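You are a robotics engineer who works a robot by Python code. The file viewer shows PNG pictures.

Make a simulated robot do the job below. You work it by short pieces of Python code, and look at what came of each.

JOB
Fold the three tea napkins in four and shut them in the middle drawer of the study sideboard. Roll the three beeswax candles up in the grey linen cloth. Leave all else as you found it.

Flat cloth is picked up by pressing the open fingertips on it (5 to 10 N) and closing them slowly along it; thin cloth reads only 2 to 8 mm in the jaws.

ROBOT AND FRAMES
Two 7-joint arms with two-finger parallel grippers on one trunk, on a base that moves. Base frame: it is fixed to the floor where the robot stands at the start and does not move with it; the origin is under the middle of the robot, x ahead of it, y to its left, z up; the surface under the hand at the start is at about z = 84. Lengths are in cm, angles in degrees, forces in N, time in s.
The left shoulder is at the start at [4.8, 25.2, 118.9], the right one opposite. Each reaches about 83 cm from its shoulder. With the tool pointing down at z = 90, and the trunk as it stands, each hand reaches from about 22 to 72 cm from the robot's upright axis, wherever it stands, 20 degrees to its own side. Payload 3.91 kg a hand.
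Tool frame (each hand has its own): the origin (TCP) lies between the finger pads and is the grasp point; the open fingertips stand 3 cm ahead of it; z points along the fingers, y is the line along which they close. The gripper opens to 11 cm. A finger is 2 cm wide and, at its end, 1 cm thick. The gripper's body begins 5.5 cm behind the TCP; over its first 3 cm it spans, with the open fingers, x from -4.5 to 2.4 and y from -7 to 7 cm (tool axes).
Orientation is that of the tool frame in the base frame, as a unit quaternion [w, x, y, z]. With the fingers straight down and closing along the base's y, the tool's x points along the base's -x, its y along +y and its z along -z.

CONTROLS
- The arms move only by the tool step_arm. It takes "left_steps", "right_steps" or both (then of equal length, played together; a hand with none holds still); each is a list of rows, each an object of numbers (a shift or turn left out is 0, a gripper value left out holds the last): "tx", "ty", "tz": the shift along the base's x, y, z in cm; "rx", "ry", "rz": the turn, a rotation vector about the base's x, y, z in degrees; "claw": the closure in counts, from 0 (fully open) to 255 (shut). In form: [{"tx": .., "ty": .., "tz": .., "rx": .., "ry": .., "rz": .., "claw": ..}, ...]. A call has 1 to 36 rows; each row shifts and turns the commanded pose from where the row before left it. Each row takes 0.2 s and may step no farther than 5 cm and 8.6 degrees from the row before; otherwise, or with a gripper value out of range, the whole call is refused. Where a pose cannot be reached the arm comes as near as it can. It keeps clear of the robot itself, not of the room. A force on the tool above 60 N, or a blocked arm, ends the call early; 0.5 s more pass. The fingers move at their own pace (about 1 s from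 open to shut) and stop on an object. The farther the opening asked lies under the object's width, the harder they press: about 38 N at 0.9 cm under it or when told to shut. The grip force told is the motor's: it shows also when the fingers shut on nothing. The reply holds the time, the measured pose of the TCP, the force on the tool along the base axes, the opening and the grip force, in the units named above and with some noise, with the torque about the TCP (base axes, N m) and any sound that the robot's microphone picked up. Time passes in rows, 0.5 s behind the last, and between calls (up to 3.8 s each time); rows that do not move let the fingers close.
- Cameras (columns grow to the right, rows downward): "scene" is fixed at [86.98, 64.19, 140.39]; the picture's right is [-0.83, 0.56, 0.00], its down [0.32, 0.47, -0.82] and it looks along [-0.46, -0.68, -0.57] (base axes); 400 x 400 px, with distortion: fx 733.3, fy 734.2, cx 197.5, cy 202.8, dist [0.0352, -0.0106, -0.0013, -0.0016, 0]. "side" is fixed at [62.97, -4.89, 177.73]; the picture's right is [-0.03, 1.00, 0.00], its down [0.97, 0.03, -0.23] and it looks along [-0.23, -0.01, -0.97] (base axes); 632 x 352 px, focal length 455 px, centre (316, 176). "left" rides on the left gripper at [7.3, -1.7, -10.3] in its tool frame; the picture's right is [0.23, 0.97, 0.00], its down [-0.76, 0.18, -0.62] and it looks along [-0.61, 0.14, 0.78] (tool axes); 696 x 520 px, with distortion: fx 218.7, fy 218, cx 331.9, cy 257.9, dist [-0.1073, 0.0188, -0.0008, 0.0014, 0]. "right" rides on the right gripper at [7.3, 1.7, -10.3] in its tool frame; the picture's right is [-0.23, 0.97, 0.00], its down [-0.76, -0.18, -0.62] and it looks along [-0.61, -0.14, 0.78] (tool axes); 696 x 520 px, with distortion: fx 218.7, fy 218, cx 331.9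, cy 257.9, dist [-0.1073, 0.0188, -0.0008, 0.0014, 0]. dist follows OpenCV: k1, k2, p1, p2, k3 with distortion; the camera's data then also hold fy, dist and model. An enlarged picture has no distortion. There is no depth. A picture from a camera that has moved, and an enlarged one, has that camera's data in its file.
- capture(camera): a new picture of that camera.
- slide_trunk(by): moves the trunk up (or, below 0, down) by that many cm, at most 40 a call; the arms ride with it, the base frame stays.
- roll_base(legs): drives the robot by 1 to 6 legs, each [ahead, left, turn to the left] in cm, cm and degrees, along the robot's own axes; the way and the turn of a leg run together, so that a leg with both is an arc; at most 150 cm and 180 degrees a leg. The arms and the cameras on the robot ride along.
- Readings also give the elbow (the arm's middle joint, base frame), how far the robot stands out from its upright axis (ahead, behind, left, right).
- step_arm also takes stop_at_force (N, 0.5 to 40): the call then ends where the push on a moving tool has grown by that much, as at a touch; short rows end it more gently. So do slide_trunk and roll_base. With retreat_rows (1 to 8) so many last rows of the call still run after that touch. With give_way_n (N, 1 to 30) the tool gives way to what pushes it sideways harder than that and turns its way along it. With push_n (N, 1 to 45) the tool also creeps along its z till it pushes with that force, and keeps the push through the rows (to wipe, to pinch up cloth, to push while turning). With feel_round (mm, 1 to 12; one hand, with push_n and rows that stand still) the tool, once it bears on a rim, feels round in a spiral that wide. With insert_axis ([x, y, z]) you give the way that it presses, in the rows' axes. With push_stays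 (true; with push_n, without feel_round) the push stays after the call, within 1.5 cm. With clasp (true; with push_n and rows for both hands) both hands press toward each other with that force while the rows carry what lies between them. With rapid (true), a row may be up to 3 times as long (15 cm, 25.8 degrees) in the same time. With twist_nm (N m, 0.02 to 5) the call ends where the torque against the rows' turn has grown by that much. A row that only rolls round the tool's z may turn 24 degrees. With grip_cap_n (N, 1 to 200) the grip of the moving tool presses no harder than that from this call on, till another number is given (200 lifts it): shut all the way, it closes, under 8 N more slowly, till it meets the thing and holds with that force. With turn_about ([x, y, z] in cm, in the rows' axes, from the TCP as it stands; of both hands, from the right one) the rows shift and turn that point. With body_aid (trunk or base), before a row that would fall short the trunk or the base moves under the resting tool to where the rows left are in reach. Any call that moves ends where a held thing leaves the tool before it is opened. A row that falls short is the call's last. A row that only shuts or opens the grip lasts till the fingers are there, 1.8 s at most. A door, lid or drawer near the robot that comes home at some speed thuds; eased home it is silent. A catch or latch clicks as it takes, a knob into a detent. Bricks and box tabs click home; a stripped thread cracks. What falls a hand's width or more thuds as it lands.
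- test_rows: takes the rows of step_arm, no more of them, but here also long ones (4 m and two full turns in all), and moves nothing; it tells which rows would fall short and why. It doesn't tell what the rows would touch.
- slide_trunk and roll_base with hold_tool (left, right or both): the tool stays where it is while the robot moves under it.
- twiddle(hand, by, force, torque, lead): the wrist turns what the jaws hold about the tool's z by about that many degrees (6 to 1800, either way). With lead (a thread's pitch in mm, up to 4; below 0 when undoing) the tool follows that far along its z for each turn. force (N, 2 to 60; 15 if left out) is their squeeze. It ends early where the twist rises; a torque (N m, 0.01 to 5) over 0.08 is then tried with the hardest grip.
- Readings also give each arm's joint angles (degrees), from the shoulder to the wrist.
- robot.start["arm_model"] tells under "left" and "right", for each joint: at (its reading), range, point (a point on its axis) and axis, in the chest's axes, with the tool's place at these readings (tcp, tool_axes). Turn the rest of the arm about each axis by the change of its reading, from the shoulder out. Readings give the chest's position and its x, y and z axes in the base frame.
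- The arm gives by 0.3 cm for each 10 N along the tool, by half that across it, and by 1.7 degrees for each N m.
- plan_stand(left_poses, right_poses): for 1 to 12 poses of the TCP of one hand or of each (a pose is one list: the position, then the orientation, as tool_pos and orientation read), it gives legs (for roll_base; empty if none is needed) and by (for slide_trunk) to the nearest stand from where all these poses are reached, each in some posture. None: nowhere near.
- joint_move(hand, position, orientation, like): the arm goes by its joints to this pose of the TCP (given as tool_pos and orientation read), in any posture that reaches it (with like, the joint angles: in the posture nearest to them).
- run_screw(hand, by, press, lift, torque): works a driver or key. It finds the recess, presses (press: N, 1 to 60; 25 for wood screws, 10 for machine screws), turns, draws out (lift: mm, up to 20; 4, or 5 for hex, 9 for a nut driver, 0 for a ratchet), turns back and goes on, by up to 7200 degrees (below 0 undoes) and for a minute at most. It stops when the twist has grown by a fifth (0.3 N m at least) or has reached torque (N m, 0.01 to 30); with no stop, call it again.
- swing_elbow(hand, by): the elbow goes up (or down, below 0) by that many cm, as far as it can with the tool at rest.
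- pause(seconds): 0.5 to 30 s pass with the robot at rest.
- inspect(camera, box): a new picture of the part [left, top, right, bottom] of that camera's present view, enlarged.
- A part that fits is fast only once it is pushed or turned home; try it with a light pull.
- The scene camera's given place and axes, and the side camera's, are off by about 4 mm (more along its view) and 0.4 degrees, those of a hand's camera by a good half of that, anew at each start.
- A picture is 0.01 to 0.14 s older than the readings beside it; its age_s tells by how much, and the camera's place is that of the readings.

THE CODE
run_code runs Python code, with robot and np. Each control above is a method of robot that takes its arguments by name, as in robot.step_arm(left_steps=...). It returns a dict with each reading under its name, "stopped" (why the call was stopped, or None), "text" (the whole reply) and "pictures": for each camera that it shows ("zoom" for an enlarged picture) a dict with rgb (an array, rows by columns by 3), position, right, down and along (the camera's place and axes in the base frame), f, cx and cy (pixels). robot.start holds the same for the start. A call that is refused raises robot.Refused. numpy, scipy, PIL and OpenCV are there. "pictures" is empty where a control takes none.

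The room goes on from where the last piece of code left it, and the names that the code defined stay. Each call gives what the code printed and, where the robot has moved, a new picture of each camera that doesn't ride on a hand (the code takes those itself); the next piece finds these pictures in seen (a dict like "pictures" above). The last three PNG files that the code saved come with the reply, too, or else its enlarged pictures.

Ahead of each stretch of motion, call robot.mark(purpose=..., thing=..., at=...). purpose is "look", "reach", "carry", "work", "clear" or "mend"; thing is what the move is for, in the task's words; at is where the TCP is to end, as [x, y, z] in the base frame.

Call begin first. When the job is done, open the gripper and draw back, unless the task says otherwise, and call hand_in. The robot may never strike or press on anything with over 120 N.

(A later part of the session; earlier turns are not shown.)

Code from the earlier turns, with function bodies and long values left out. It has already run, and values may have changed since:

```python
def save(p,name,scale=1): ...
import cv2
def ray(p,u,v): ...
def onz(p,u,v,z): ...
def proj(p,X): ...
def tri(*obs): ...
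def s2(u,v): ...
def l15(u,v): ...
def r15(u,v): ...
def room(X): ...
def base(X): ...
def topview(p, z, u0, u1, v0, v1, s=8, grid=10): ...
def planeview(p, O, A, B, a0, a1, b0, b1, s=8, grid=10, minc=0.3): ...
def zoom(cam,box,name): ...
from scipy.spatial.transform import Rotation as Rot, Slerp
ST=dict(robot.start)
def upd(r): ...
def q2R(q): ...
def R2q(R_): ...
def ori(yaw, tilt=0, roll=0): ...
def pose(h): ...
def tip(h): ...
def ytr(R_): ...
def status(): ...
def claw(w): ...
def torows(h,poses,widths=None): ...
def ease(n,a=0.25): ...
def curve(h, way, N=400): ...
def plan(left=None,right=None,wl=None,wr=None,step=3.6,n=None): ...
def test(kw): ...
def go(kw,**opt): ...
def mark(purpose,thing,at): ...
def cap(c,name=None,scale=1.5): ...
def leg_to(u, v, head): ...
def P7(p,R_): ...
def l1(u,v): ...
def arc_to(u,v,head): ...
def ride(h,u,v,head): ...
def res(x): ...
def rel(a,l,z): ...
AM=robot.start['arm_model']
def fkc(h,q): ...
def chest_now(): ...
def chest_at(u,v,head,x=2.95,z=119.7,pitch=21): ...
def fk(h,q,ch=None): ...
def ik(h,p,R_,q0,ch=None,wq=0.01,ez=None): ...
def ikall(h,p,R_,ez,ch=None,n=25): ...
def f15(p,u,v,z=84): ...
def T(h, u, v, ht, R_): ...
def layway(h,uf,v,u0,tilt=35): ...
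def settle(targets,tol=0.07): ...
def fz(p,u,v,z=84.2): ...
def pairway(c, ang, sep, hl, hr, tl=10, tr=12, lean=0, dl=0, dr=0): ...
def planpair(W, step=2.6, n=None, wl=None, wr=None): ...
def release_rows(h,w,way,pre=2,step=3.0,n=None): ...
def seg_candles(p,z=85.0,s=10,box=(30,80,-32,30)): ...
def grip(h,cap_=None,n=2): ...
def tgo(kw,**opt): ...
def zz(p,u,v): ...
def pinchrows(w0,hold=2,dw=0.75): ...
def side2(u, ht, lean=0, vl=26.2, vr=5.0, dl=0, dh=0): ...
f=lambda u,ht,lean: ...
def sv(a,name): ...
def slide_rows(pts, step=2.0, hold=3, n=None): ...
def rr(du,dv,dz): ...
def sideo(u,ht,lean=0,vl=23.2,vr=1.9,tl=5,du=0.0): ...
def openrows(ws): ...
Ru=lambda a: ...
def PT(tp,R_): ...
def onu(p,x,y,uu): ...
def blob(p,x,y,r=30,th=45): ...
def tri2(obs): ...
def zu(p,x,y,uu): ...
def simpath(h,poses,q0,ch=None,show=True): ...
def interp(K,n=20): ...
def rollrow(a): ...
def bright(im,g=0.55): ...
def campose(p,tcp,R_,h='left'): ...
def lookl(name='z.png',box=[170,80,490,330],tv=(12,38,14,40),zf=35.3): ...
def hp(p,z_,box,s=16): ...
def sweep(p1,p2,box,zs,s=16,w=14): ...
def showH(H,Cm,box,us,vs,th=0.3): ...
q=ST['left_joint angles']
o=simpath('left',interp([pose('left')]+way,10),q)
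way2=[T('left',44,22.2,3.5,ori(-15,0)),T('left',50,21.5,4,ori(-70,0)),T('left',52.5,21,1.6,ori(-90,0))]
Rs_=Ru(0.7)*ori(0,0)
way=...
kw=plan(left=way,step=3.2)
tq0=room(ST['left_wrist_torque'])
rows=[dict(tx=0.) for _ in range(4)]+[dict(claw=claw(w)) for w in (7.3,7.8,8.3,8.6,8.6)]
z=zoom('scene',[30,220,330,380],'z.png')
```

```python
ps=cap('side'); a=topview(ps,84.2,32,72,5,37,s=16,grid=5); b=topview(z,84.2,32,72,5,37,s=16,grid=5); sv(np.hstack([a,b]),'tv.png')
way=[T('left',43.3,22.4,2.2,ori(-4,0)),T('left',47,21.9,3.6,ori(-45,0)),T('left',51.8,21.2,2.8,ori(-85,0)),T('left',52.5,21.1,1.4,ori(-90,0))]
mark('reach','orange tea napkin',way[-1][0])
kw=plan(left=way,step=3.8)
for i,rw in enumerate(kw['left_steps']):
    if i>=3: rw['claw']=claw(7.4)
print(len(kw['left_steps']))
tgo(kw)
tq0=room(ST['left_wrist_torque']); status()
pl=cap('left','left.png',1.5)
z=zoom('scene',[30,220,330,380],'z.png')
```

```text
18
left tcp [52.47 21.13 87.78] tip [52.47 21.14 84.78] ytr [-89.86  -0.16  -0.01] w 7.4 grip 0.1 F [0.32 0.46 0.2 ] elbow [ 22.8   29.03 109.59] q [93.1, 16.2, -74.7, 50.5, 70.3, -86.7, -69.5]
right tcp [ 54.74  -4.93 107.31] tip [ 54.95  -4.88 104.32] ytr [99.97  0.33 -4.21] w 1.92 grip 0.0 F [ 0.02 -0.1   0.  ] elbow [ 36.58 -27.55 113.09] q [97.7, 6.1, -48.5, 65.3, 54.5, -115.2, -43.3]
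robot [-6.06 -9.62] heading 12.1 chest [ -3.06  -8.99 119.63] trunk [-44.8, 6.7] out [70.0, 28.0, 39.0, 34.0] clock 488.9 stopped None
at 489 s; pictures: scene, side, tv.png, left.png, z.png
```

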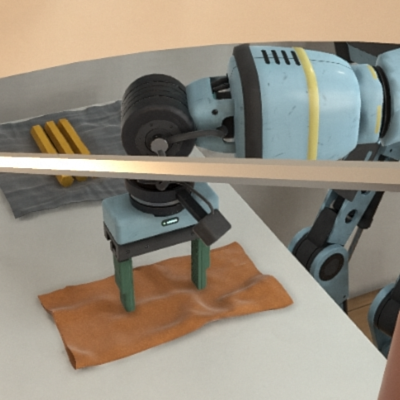

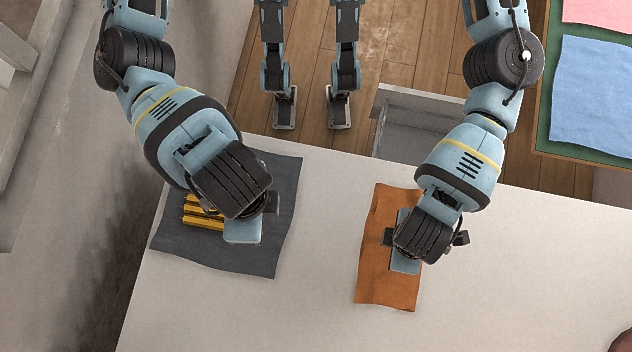

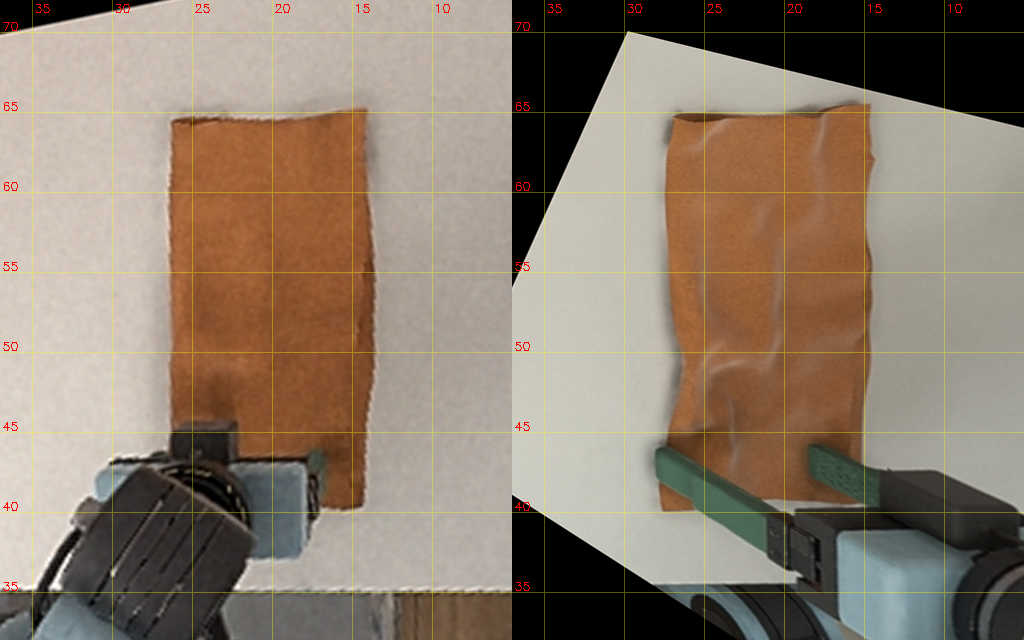

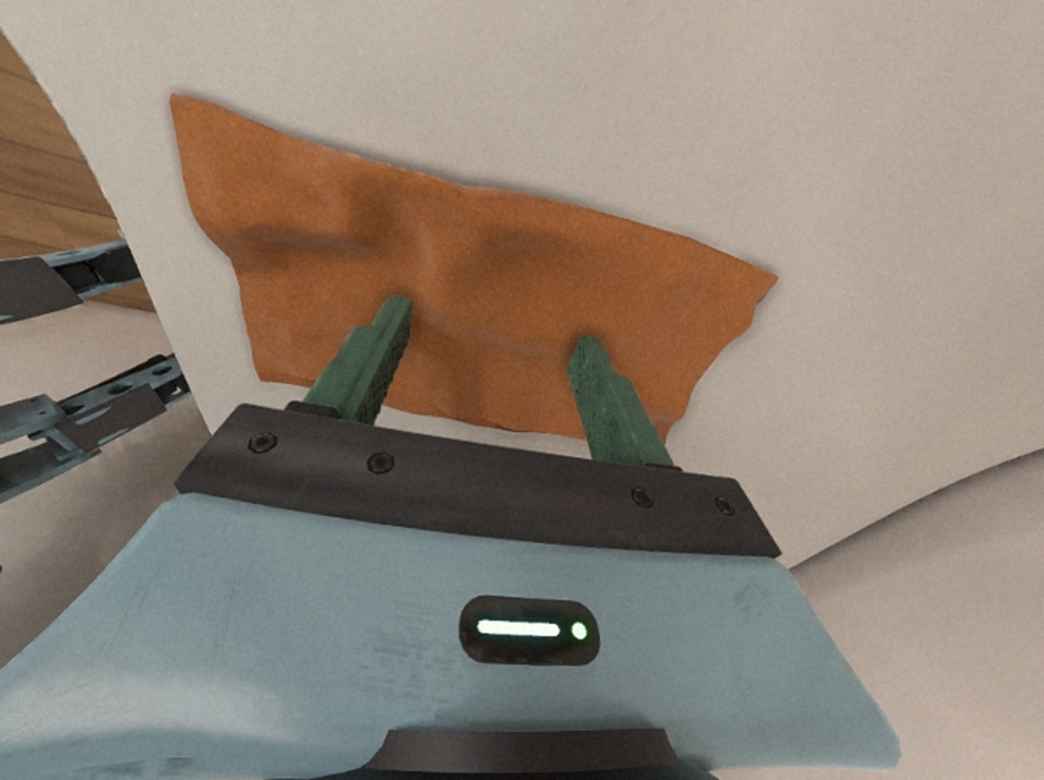

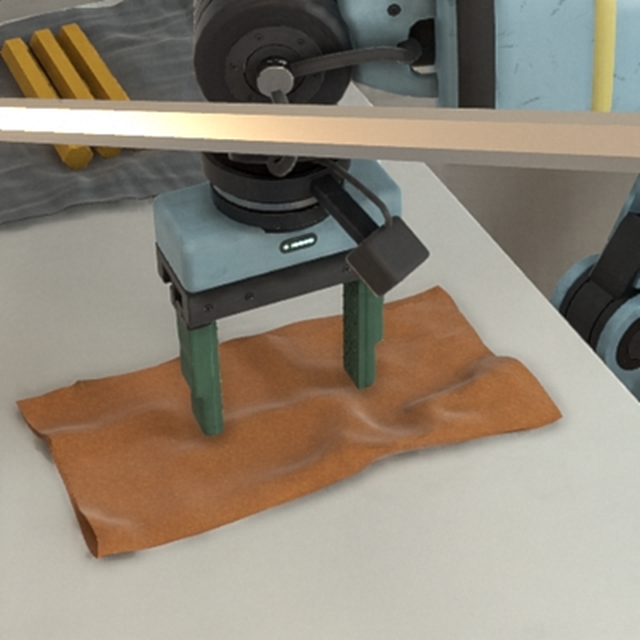

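```python
tv=topview(pl,83.9,35,70,8,34,s=24,grid=5); 
for du in(-3.7,3.7):
    tp=tip('left'); cv2.circle(tv,(int((34-tp[1])*24),int((70-tp[0]-du)*24)),5,(0,255,255),2)
sv(tv,'tv.png')
for nm,(x,y) in dict(near_spine=(172,94),far_spine=(778,277),near_loose=(260,380)).items(): print(nm,f15(pl,x,y,83.9))
```

```text
near_spine [39.   27.76 83.9 ]
far_spine [64.59 26.86 83.9 ]
near_loose [39.83 14.83 83.9 ]
at 489 s; pictures: tv.png
```

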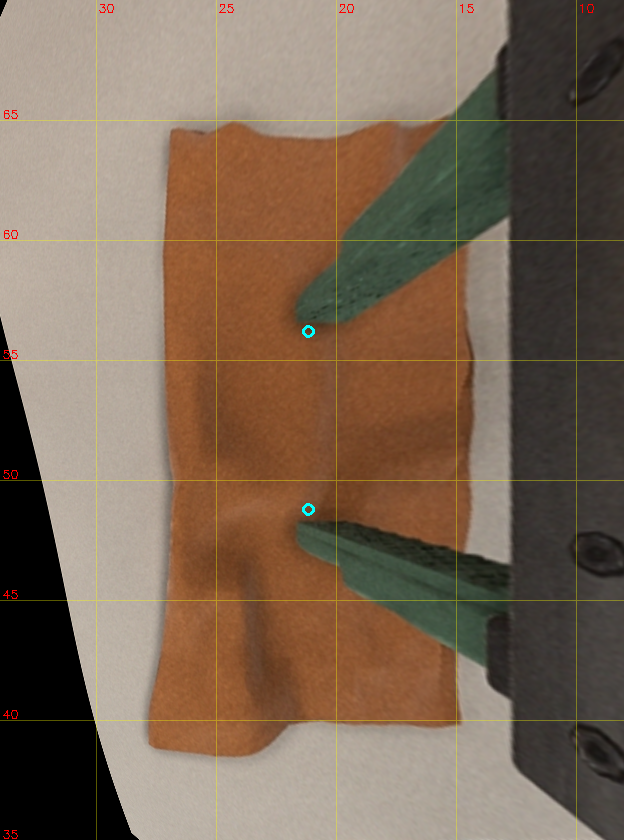

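```python
mark('reach','orange tea napkin',[52.2,20.9,86.7])
rows=[rr(-0.3,-0.2,-0.3)]+[dict(tx=0.) for _ in range(5)]
r=upd(robot.step_arm(left_steps=rows,push_n=10,push_stays=True))
status(); print(room(ST['left_wrist_torque'])-tq0, ST.get('left_mean force'))
```

```text
left tcp [52.17 20.88 86.77] tip [52.17 20.9  83.77] ytr [-89.86  -0.34   0.13] w 7.44 grip 0.1 F [-0.42  0.64  9.8 ] elbow [ 22.58  28.99 109.02] q [92.1, 16.2, -74.8, 50.7, 69.6, -85.8, -69.2]
right tcp [ 54.68  -4.99 107.29] tip [ 54.89  -4.94 104.3 ] ytr [99.97  0.33 -4.21] w 1.92 grip 0.1 F [-0.1  -0.02  0.  ] elbow [ 36.58 -27.55 113.09] q [97.6, 6.1, -48.5, 65.3, 54.5, -115.2, -43.3]
robot [-6.06 -9.62] heading 12.1 chest [ -3.12  -9.04 119.62] trunk [-44.8, 6.7] out [69.0, 28.0, 39.0, 34.0] clock 490.6 stopped None
[ 0.11  0.33 -0.01] [-0.43, 0.95, 8.06]
at 491 s; pictures: scene, side
```

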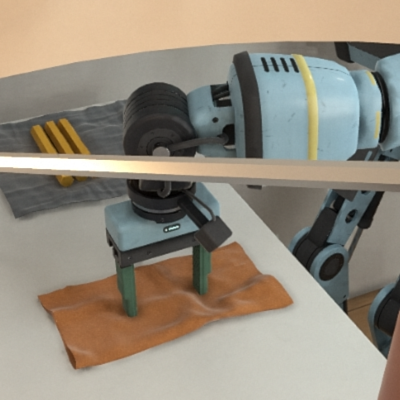

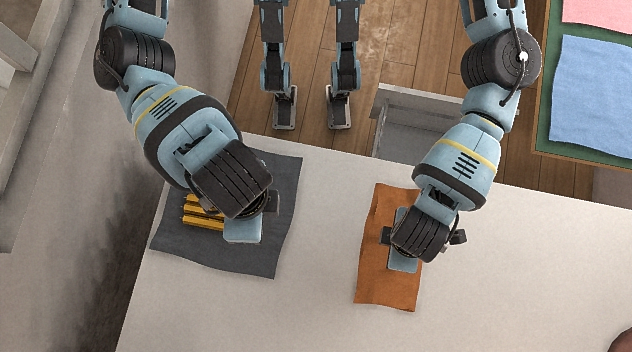

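```python
def rotrow(au=0,av=0,az=0):
    rv=base([au,av,az]); return dict(rx=float(rv[0]),ry=float(rv[1]),rz=float(rv[2]))
r=upd(robot.step_arm(left_steps=[rotrow(0,0.85,0),dict(tx=0.),dict(tx=0.)],push_n=10,push_stays=True))
status(); print(room(ST['left_wrist_torque'])-tq0, ST.get('left_mean force'))
```

```text
left tcp [52.19 20.88 86.76] tip [52.18 20.9  83.76] ytr [-89.78  -0.47  -0.2 ] w 7.4 grip 0.3 F [-0.27  0.36 11.1 ] elbow [ 22.73  28.8  109.  ] q [92.1, 15.9, -74.9, 50.2, 69.5, -86.0, -69.4]
right tcp [ 54.68  -4.99 107.34] tip [ 54.89  -4.94 104.35] ytr [99.97  0.33 -4.21] w 1.92 grip 0.1 F [ 0.03 -0.2  -0.1 ] elbow [ 36.58 -27.55 113.09] q [97.7, 6.1, -48.5, 65.3, 54.5, -115.2, -43.3]
robot [-6.06 -9.62] heading 12.1 chest [ -3.12  -9.04 119.63] trunk [-44.8, 6.7] out [69.0, 28.0, 39.0, 34.0] clock 491.4 stopped None
[0.14 0.02 0.01] [0.06, 0.55, 9.07]
at 491 s; pictures: scene, side
```

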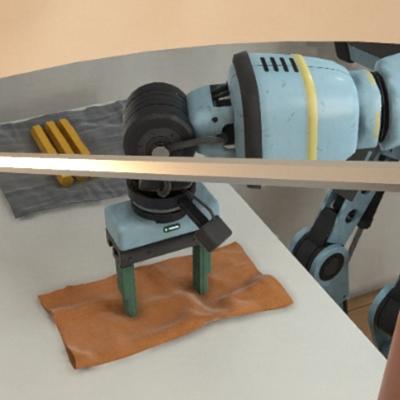

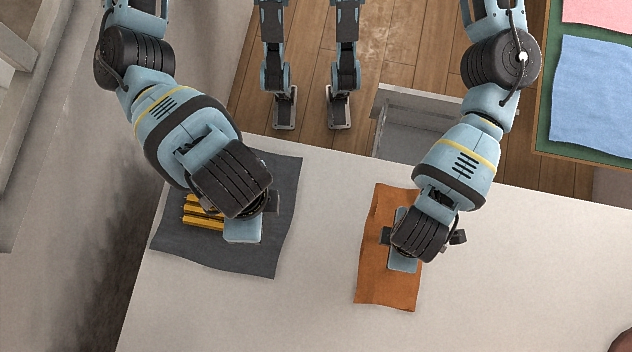

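```python
mark('work','orange tea napkin',pose('left')[0])
r=upd(robot.step_arm(left_steps=pinchrows(7.4,hold=0,dw=0.75),push_n=10))
status()
pl=cap('left','left.png',1.5)
z=zoom('scene',[50,220,300,370],'z.png')
```

```text
left tcp [52.24 20.81 86.78] tip [52.24 20.82 83.78] ytr [-90.1   -0.23  -0.1 ] w 0.26 grip 38.0 F [ 0.44 -1.34  9.1 ] elbow [ 22.73  28.8  109.  ] q [92.0, 15.9, -74.5, 50.3, 69.5, -86.1, -69.6]
right tcp [ 54.71  -5.01 107.32] tip [ 54.93  -4.95 104.33] ytr [99.97  0.33 -4.21] w 1.92 grip 0.0 F [ 0.21 -0.06 -0.1 ] elbow [ 36.58 -27.55 113.09] q [97.7, 6.1, -48.5, 65.3, 54.5, -115.2, -43.3]
robot [-6.06 -9.63] heading 12.1 chest [ -3.09  -9.06 119.62] trunk [-44.8, 6.7] out [69.0, 28.0, 39.0, 34.0] clock 496.2 stopped None
at 496 s; pictures: scene, side, left.png, z.png
```

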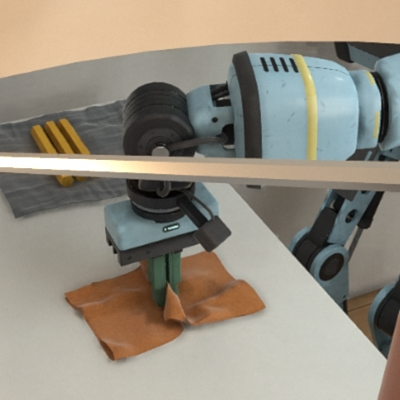

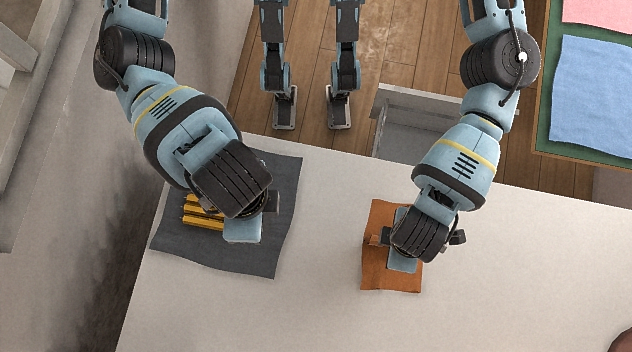

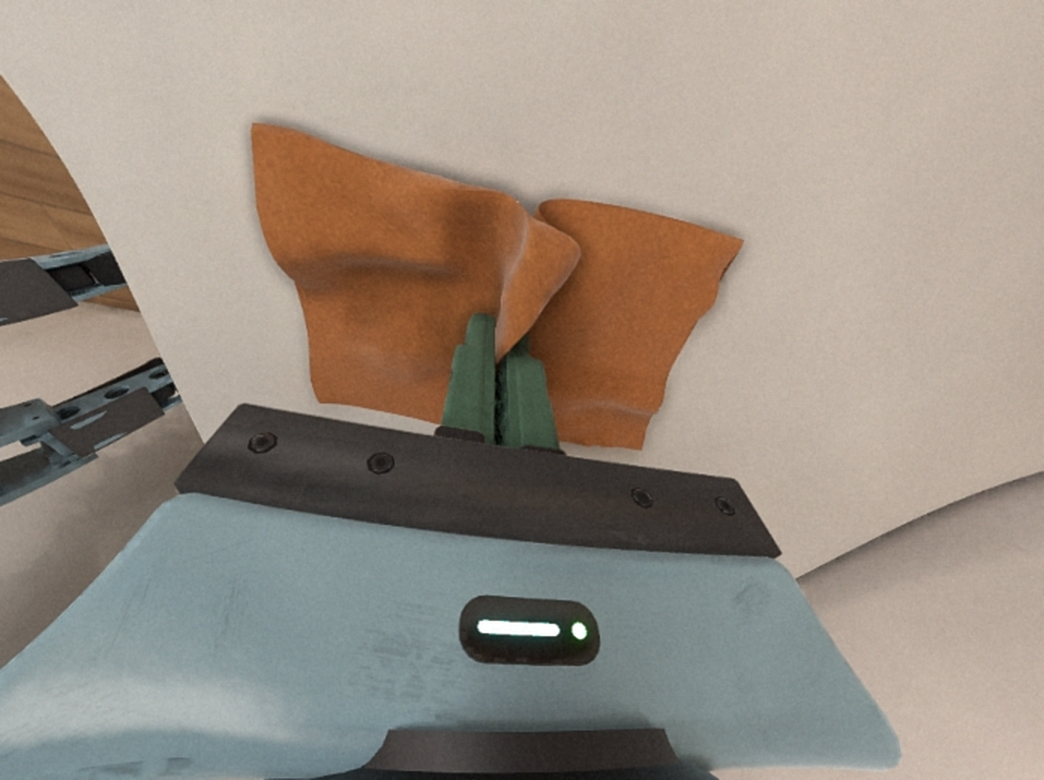

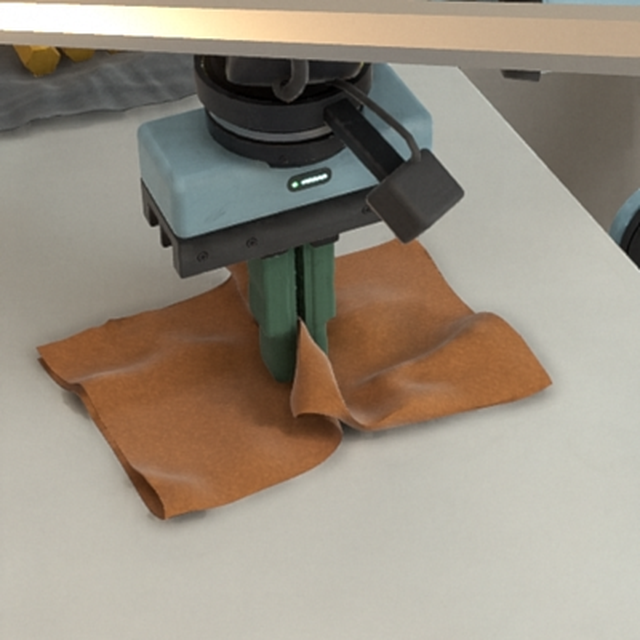

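```python
z2=zoom('right',[300,235,430,290],'z.png')
z3=zoom('side',[340,185,450,305],'z3.png')
```

```text
at 496 s; pictures: z.png, z3.png
```

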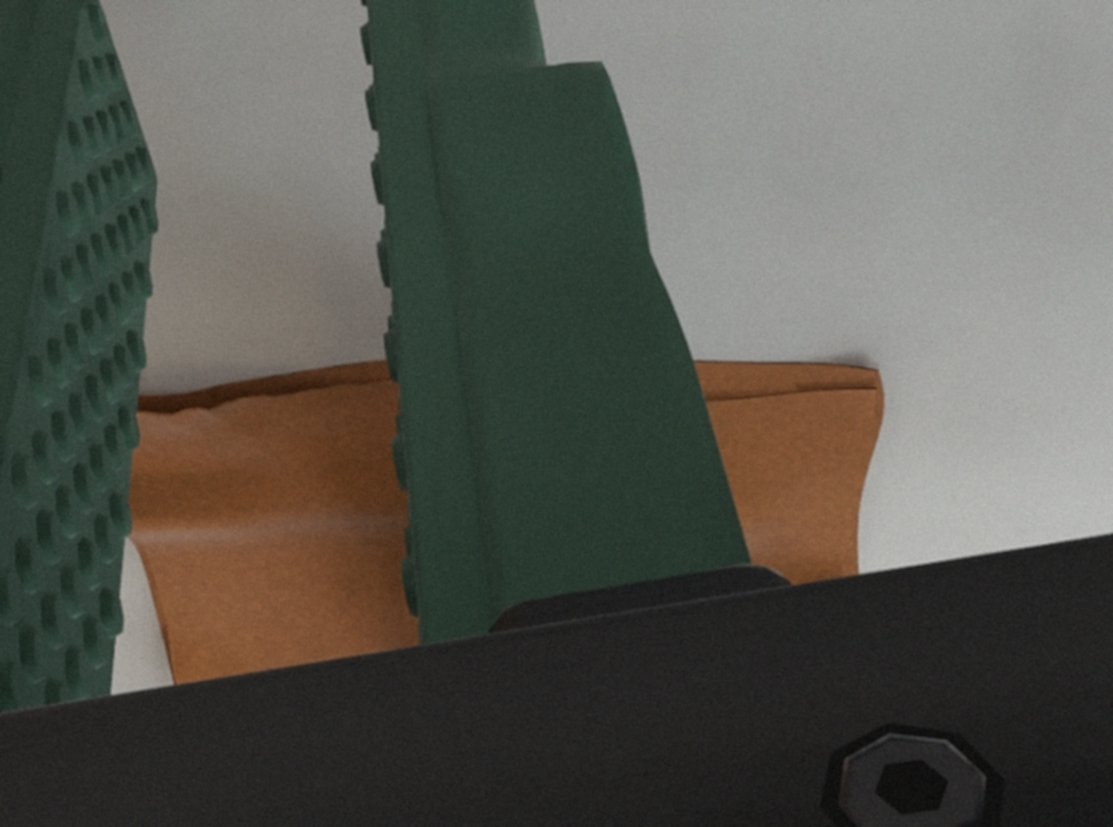

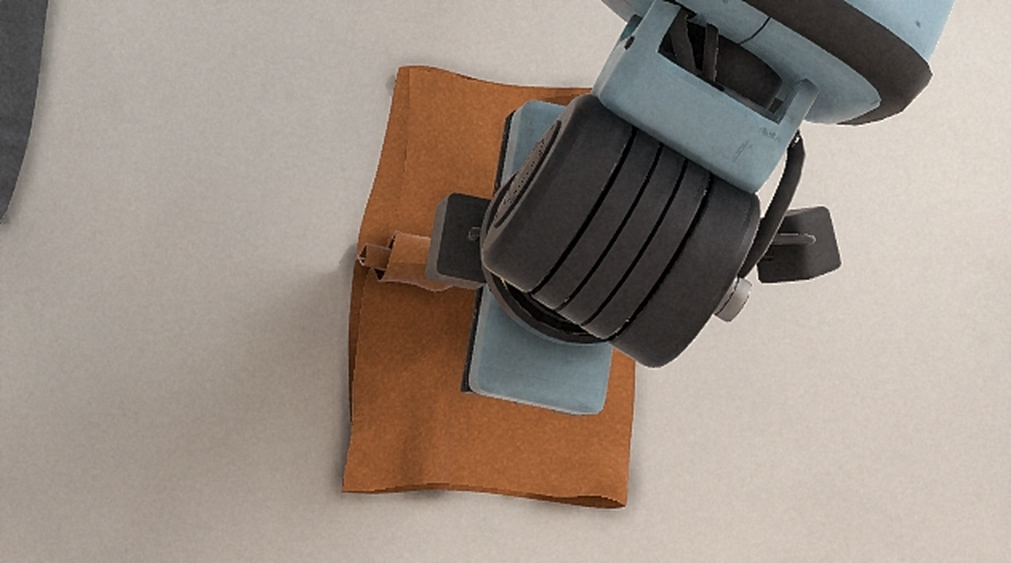

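```python
Rl=lambda a,yaw=-90: Rot.from_euler('y',a,degrees=True)*ori(yaw,0)   # a>0: fingers lean toward -u
print(Rl(20).apply([0,0,1]))
q=ST['left_joint angles']
wayA=[PT((52.2,20.9,92),Rl(0)),PT((49,21.3,96.5),Rl(0)),PT((36,23,96.5),Rl(-5)),PT((27,24.5,93),Rl(-12)),PT((23,25.3,84),Rl(-12)),PT((21.5,25.5,74),Rl(-6))]
oA=simpath('left',interp([pose('left')]+wayA,18),q)
kw=plan(left=wayA,step=3.4); print(len(kw['left_steps'])); test(kw)
```

```text
[-0.34  0.   -0.94]
[ 93.  17. -71.  53.  68. -91. -69.] 0.0 [ 22.6  29.4 109.8]
[ 96.  18. -67.  57.  68. -97. -68.] 0.0 [ 22.8  30.  111.6]
[  99.   22.  -68.   64.   72. -100.  -64.] 0.0 [ 22.1  32.1 113.2]
[  97.   31.  -68.   83.   75. -101.  -55.] 0.0 [ 18.8  36.8 112.6]
[  92.   48.  -66.  111.   77. -100.  -43.] 0.0 [ 11.6  43.1 111.9]
[ 82.  59. -62. 128.  73. -95. -38.] 0.0 [  4.9  46.3 110.9]
[ 73.  67. -63. 136.  65. -87. -37.] 0.0 [ -0.   47.6 110.5]
[ 64.  69. -67. 136.  54. -79. -37.] 0.0 [ -2.6  47.6 109.1]
[ 58.  66. -71. 128.  49. -74. -39.] 0.0 [ -2.5  46.7 106.5]
[ 55.  63. -72. 123.  47. -72. -40.] 0.0 [ -2.1  46.  104.9]
22
every row is in reach
at 496 s; pictures: scene, side
```

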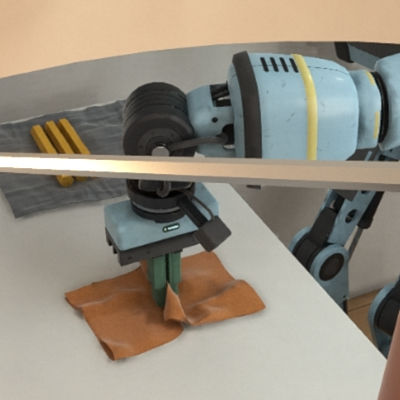

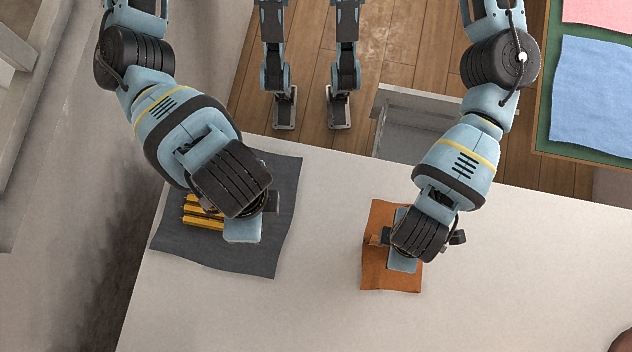

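```python
way=[PT((52.2,20.9,90),Rl(0)),PT((51,21.1,95),Rl(0)),PT((46,21.8,96.5),Rl(0))]
mark('carry','orange tea napkin',PT((21.5,25.5,36.5),Rl(15))[0])
tgo(plan(left=way,step=2.4)); status()
pl=cap('left','left.png',1.5)
z=zoom('scene',[130,150,310,330],'z.png')
z2=zoom('right',[300,225,450,310],'z2.png')
```

```text
left tcp [45.84 21.91 99.  ] tip [45.82 21.91 96.  ] ytr [-89.86  -0.12  -0.5 ] w 0.26 grip 38.1 F [ 0.3   0.05 -0.4 ] elbow [ 19.27  36.3  112.81] q [97.2, 30.4, -69.1, 80.0, 75.8, -101.6, -55.9]
right tcp [ 54.73  -4.95 107.31] tip [ 54.95  -4.9  104.32] ytr [99.97  0.33 -4.21] w 1.92 grip 0.0 F [ 0.15 -0.28 -0.1 ] elbow [ 36.45 -27.57 113.21] q [97.6, 6.1, -48.5, 65.3, 54.5, -115.2, -43.3]
robot [-6.06 -9.62] heading 12.1 chest [ -3.05  -8.98 119.64] trunk [-44.7, 6.7] out [66.0, 28.0, 48.0, 34.0] clock 498.4 stopped None
at 500 s; pictures: scene, side, left.png, z.png, z2.png
```

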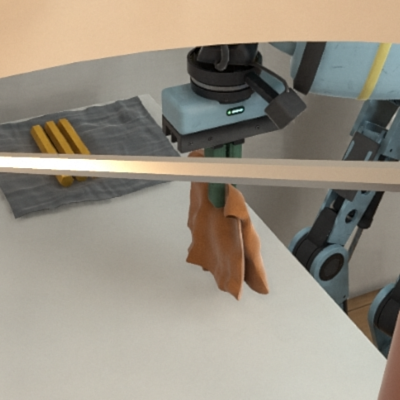

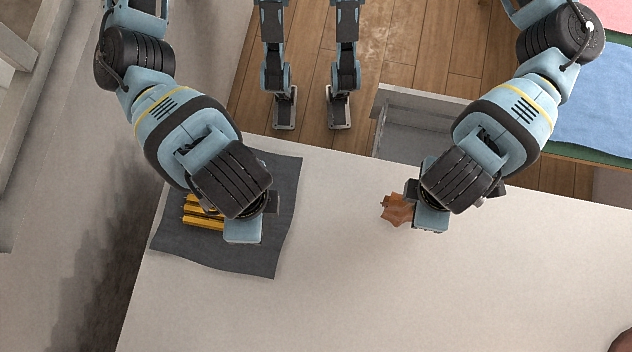

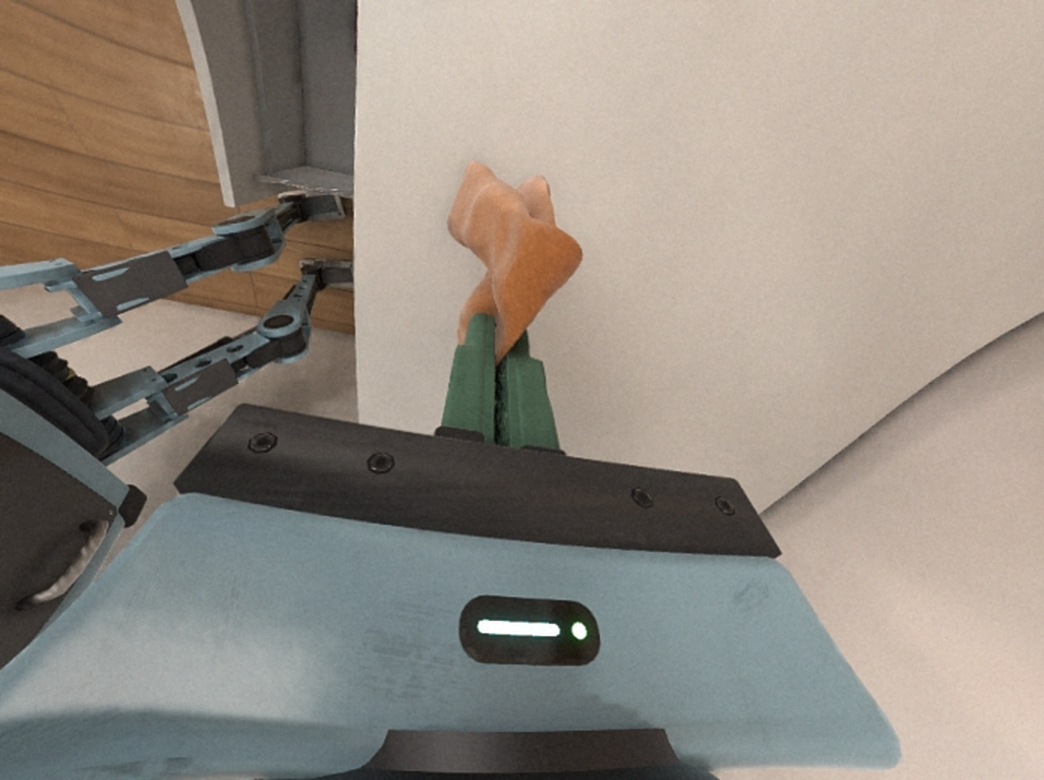

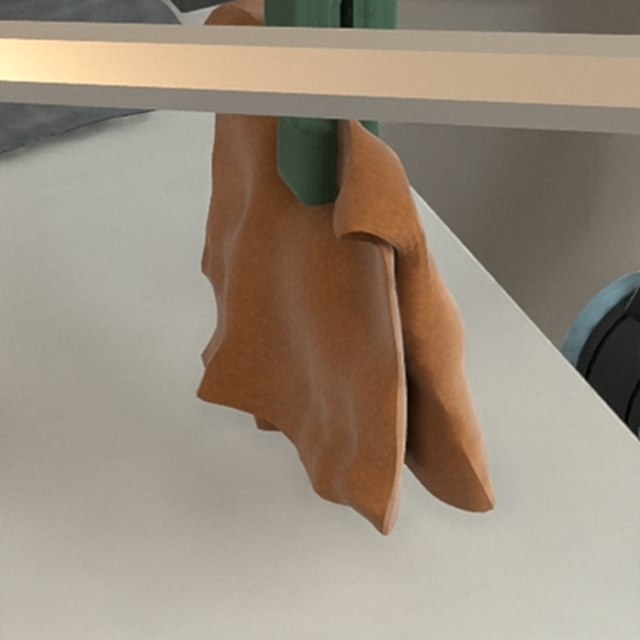

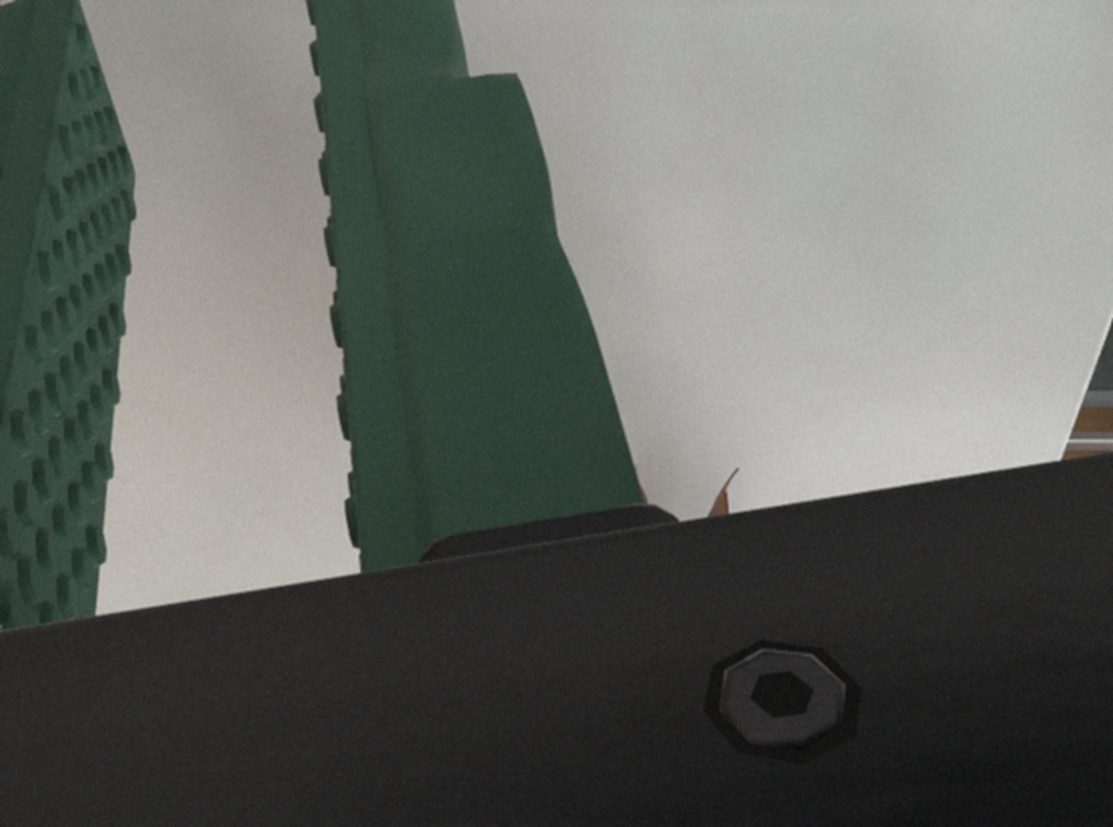

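```python
way=[PT((36,23.2,96.5),Rl(-5)),PT((27,24.6,93),Rl(-10)),PT((23,25.3,84),Rl(-10)),PT((21.5,25.5,74),Rl(-4))]
kw=plan(left=way,step=3.0); print(len(kw['left_steps'])); tgo(kw); status()
pl=cap('left','left.png',1.5)
```

```text
17
left tcp [21.34 25.45 76.94] tip [21.55 25.45 73.95] ytr [-90.19  -0.04   4.06] w 0.26 grip 38.1 F [ 0.44  0.38 -0.2 ] elbow [ -0.56  46.21 105.89] q [62.2, 62.7, -79.1, 121.9, 50.0, -71.9, -39.1]
right tcp [ 54.74  -4.95 107.3 ] tip [ 54.96  -4.9  104.31] ytr [99.97  0.33 -4.21] w 1.92 grip 0.1 F [0.2  0.03 0.1 ] elbow [ 36.45 -27.57 113.21] q [97.6, 6.1, -48.6, 65.3, 54.5, -115.1, -43.4]
robot [-6.06 -9.62] heading 12.1 chest [ -3.05  -8.99 119.65] trunk [-44.7, 6.7] out [66.0, 28.0, 60.0, 34.0] clock 503.8 stopped None
at 504 s; pictures: scene, side, left.png
```

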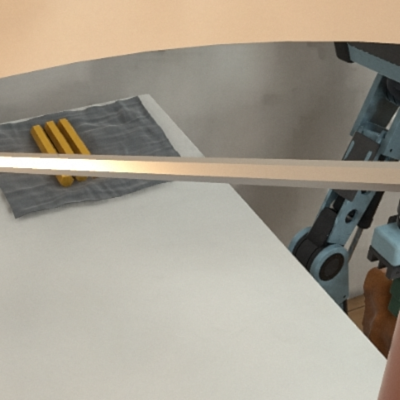

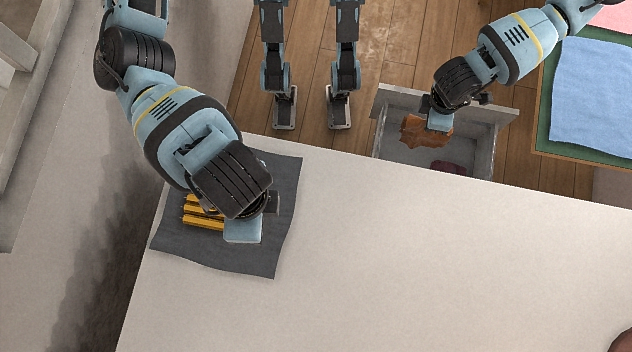

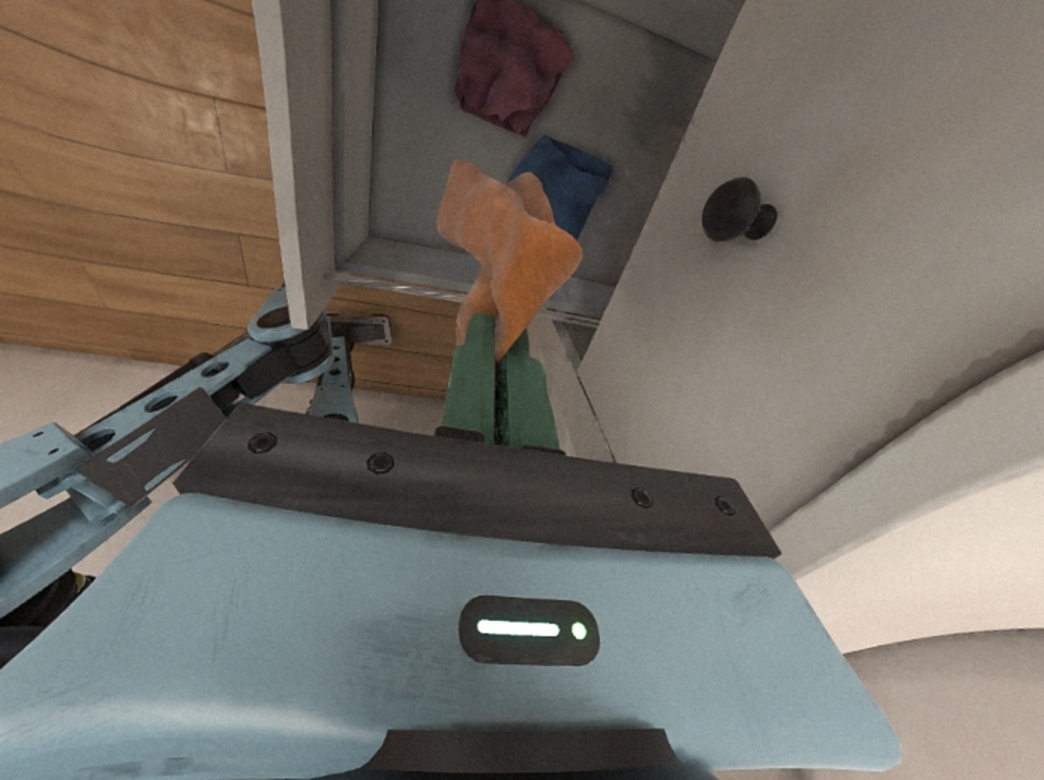

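```python
z=lookl('z.png',box=[220,0,460,210],tv=(4,44,12,52),zf=35.6)
c0,A0=chest_now(); print(c0,A0)
def chest_at(d):
    # estimate from earlier readings: the trunk bows as it sinks
    return None
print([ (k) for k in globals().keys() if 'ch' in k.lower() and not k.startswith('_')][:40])
```

```text
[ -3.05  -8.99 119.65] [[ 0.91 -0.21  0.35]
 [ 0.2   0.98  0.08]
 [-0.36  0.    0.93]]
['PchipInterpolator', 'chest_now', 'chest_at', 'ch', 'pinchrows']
at 504 s; pictures: z.png, tv.png
```

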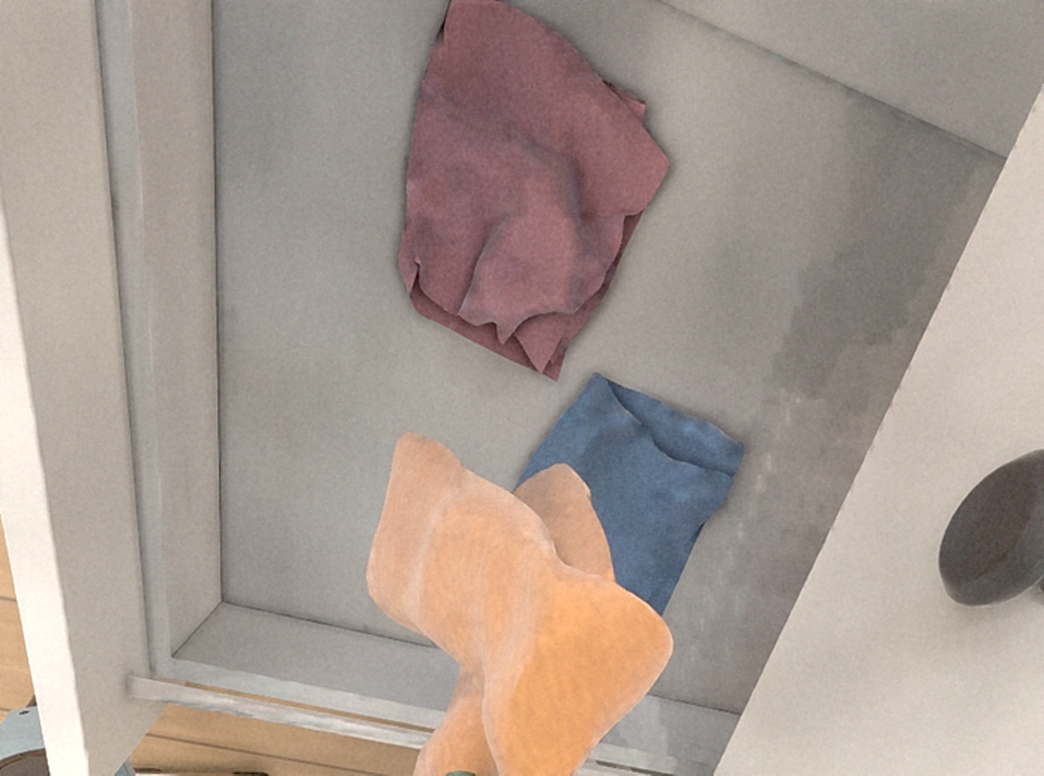

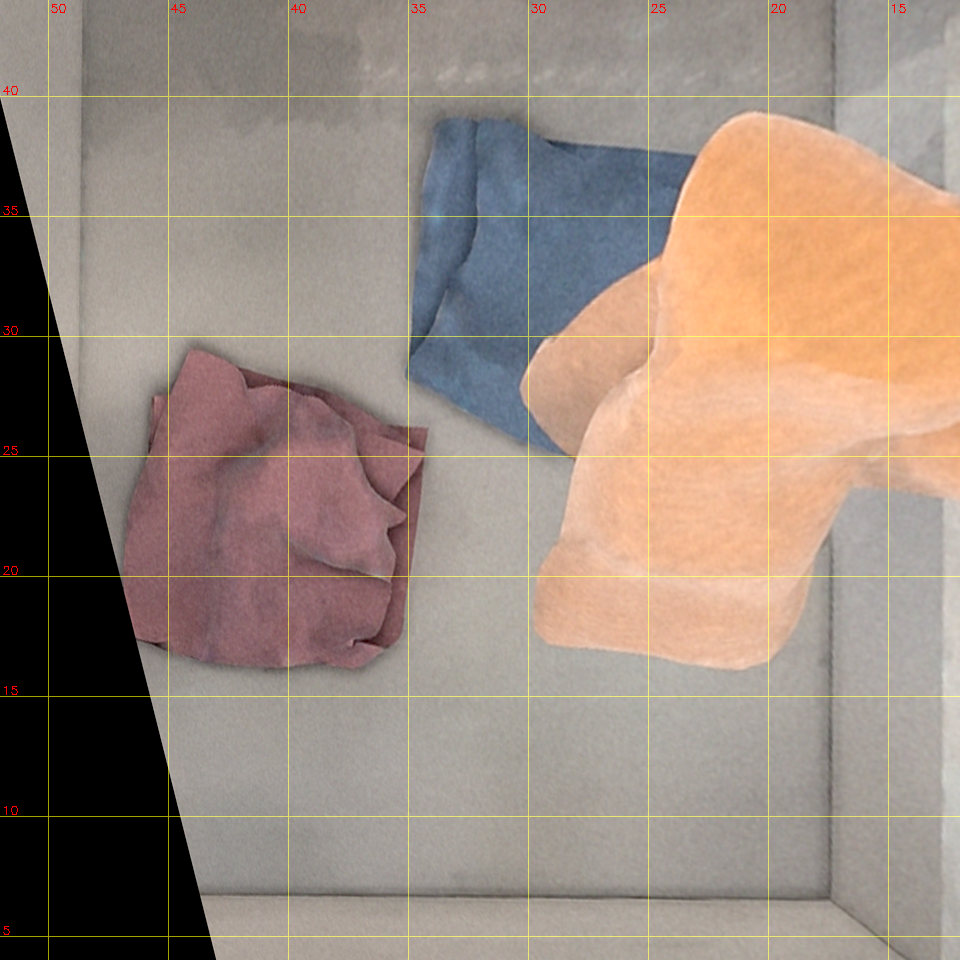

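```python
r=upd(robot.swing_elbow(hand='left',by=-11)); print(room(ST['left_elbow']),ST['left_joint angles'],r['stopped'])
way=[PT((18,25.5,66),Rl(5)),PT((13.0,25.4,57),Rl(15))]
o=simpath('left',interp([pose('left')]+way,8),ST['left_joint angles'])
kw=plan(left=way,step=2.6); test(kw)
```

```text
[-7.44 39.72 95.3 ] [24.7, 47.0, -30.5, 122.1, 39.4, -91.8, -59.3] None
[ 24.  46. -31. 119.  39. -92. -61.] 0.0 [-7.6 39.1 94.7]
[ 22.  43. -33. 113.  37. -90. -63.] 0.0 [-8.1 37.8 93.5]
[ 21.  40. -34. 106.  36. -89. -66.] 0.0 [-8.4 36.2 92.3]
[ 20.  36. -34.  97.  34. -87. -70.] 0.0 [-8.6 34.4 91. ]
[ 19.  34. -35.  92.  33. -86. -72.] 0.0 [-8.6 33.3 90.3]
every row is in reach
at 507 s; pictures: scene, side
```

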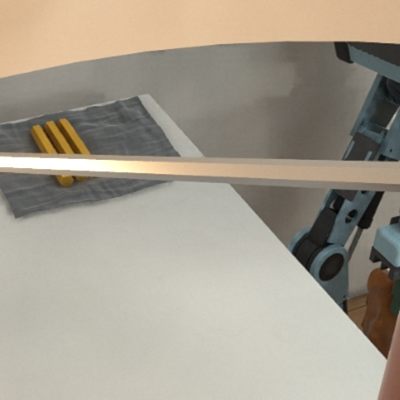

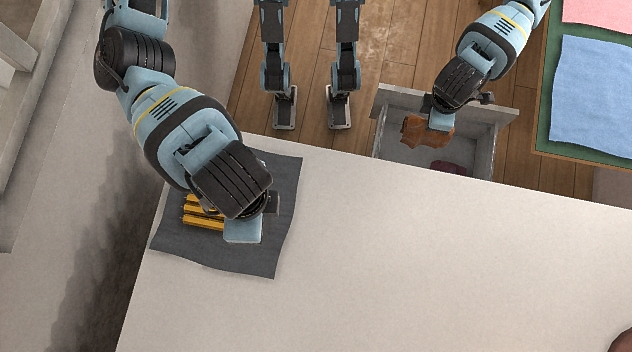

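```python
go(kw); status()
pl=cap('left','left.png',1.5)
z=zoom('side',[360,60,540,200],'z.png')
```

```text
left tcp [13.72 25.44 59.82] tip [12.93 25.44 56.93] ytr [-89.86   0.02 -15.33] w 0.26 grip 38.0 F [ 0.39  0.07 -0.2 ] elbow [-7.45 35.13 91.49] q [23.1, 37.9, -41.7, 92.0, 37.1, -83.3, -67.8]
right tcp [ 54.74  -4.95 107.3 ] tip [ 54.96  -4.9  104.31] ytr [99.97  0.33 -4.21] w 1.92 grip 0.1 F [-0.1  -0.02 -0.1 ] elbow [ 36.54 -27.56 113.09] q [97.7, 6.1, -48.5, 65.4, 54.5, -115.2, -43.3]
robot [-6.06 -9.62] heading 12.1 chest [ -3.03  -8.99 119.59] trunk [-44.7, 6.7] out [66.0, 28.0, 52.0, 34.0] clock 509.2 stopped None
at 510 s; pictures: scene, side, left.png, z.png
```

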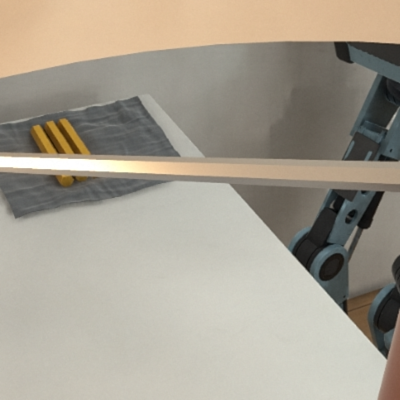

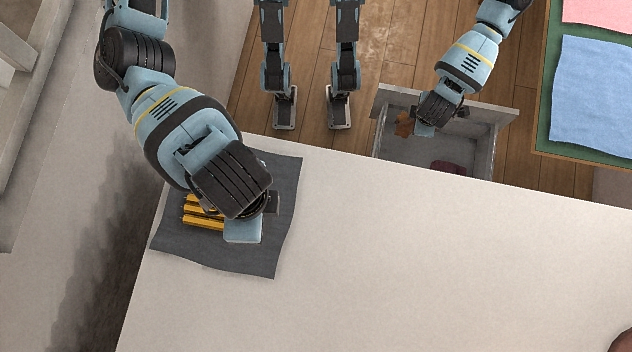

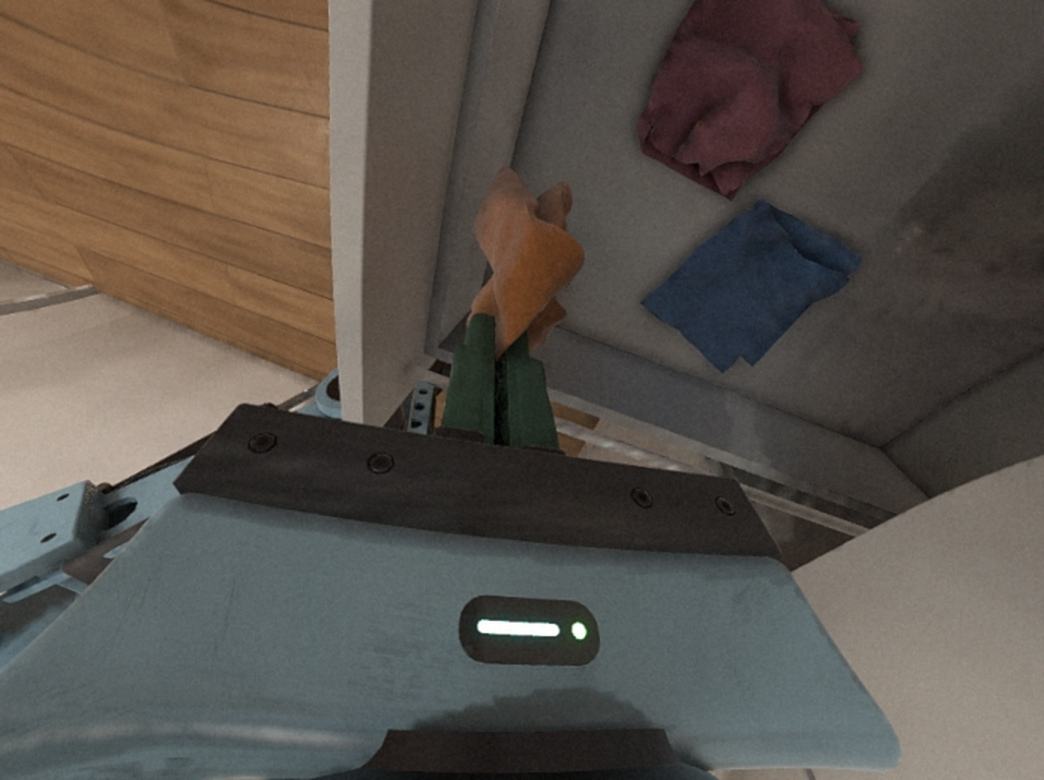

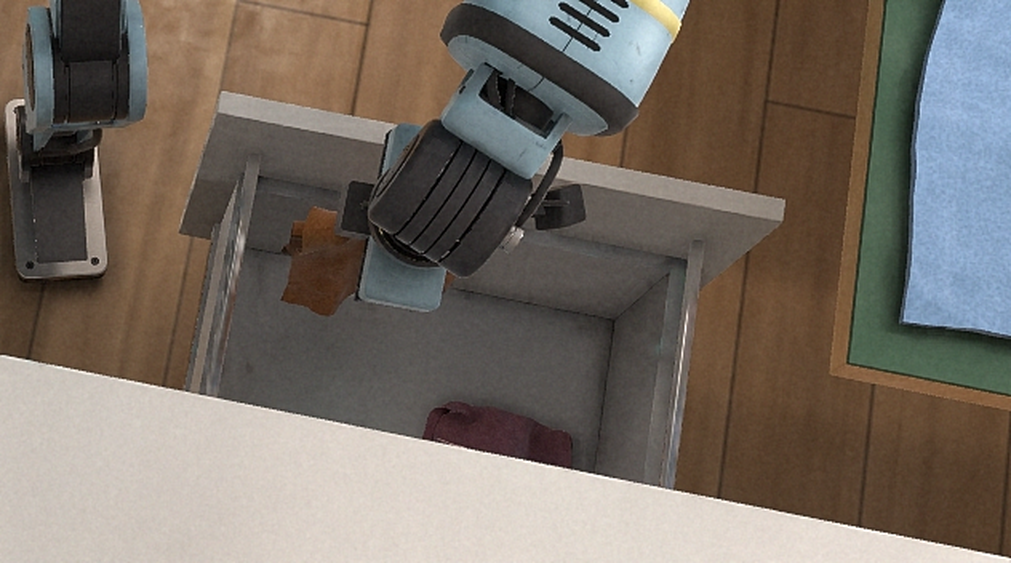

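```python
r=upd(robot.slide_trunk(by=-10)); status()
z=lookl('z.png',box=[200,20,560,300],tv=(4,44,12,52),zf=35.6)
z2=zoom('side',[360,60,540,200],'z2.png')
```

```text
left tcp [13.74 25.39 49.96] tip [12.96 25.39 47.06] ytr [-89.94   0.09 -15.09] w 0.26 grip 37.5 F [ 0.65  0.32 -0.2 ] elbow [-6.18 37.19 82.2 ] q [31.3, 41.9, -45.2, 96.9, 38.3, -81.3, -63.4]
right tcp [54.76 -4.97 97.44] tip [54.99 -4.92 94.45] ytr [100.05   0.16  -4.54] w 1.92 grip 0.1 F [ 0.21 -0.06  0.  ] elbow [ 39.34 -29.39 103.  ] q [108.5, 10.5, -53.4, 73.9, 62.3, -115.3, -36.3]
robot [-6.06 -9.62] heading 12.1 chest [ -0.47  -8.44 109.38] trunk [-34.7, 16.7] out [66.0, 31.0, 54.0, 37.0] clock 511.7 stopped None
at 512 s; pictures: scene, side, z.png, tv.png, z2.png
```

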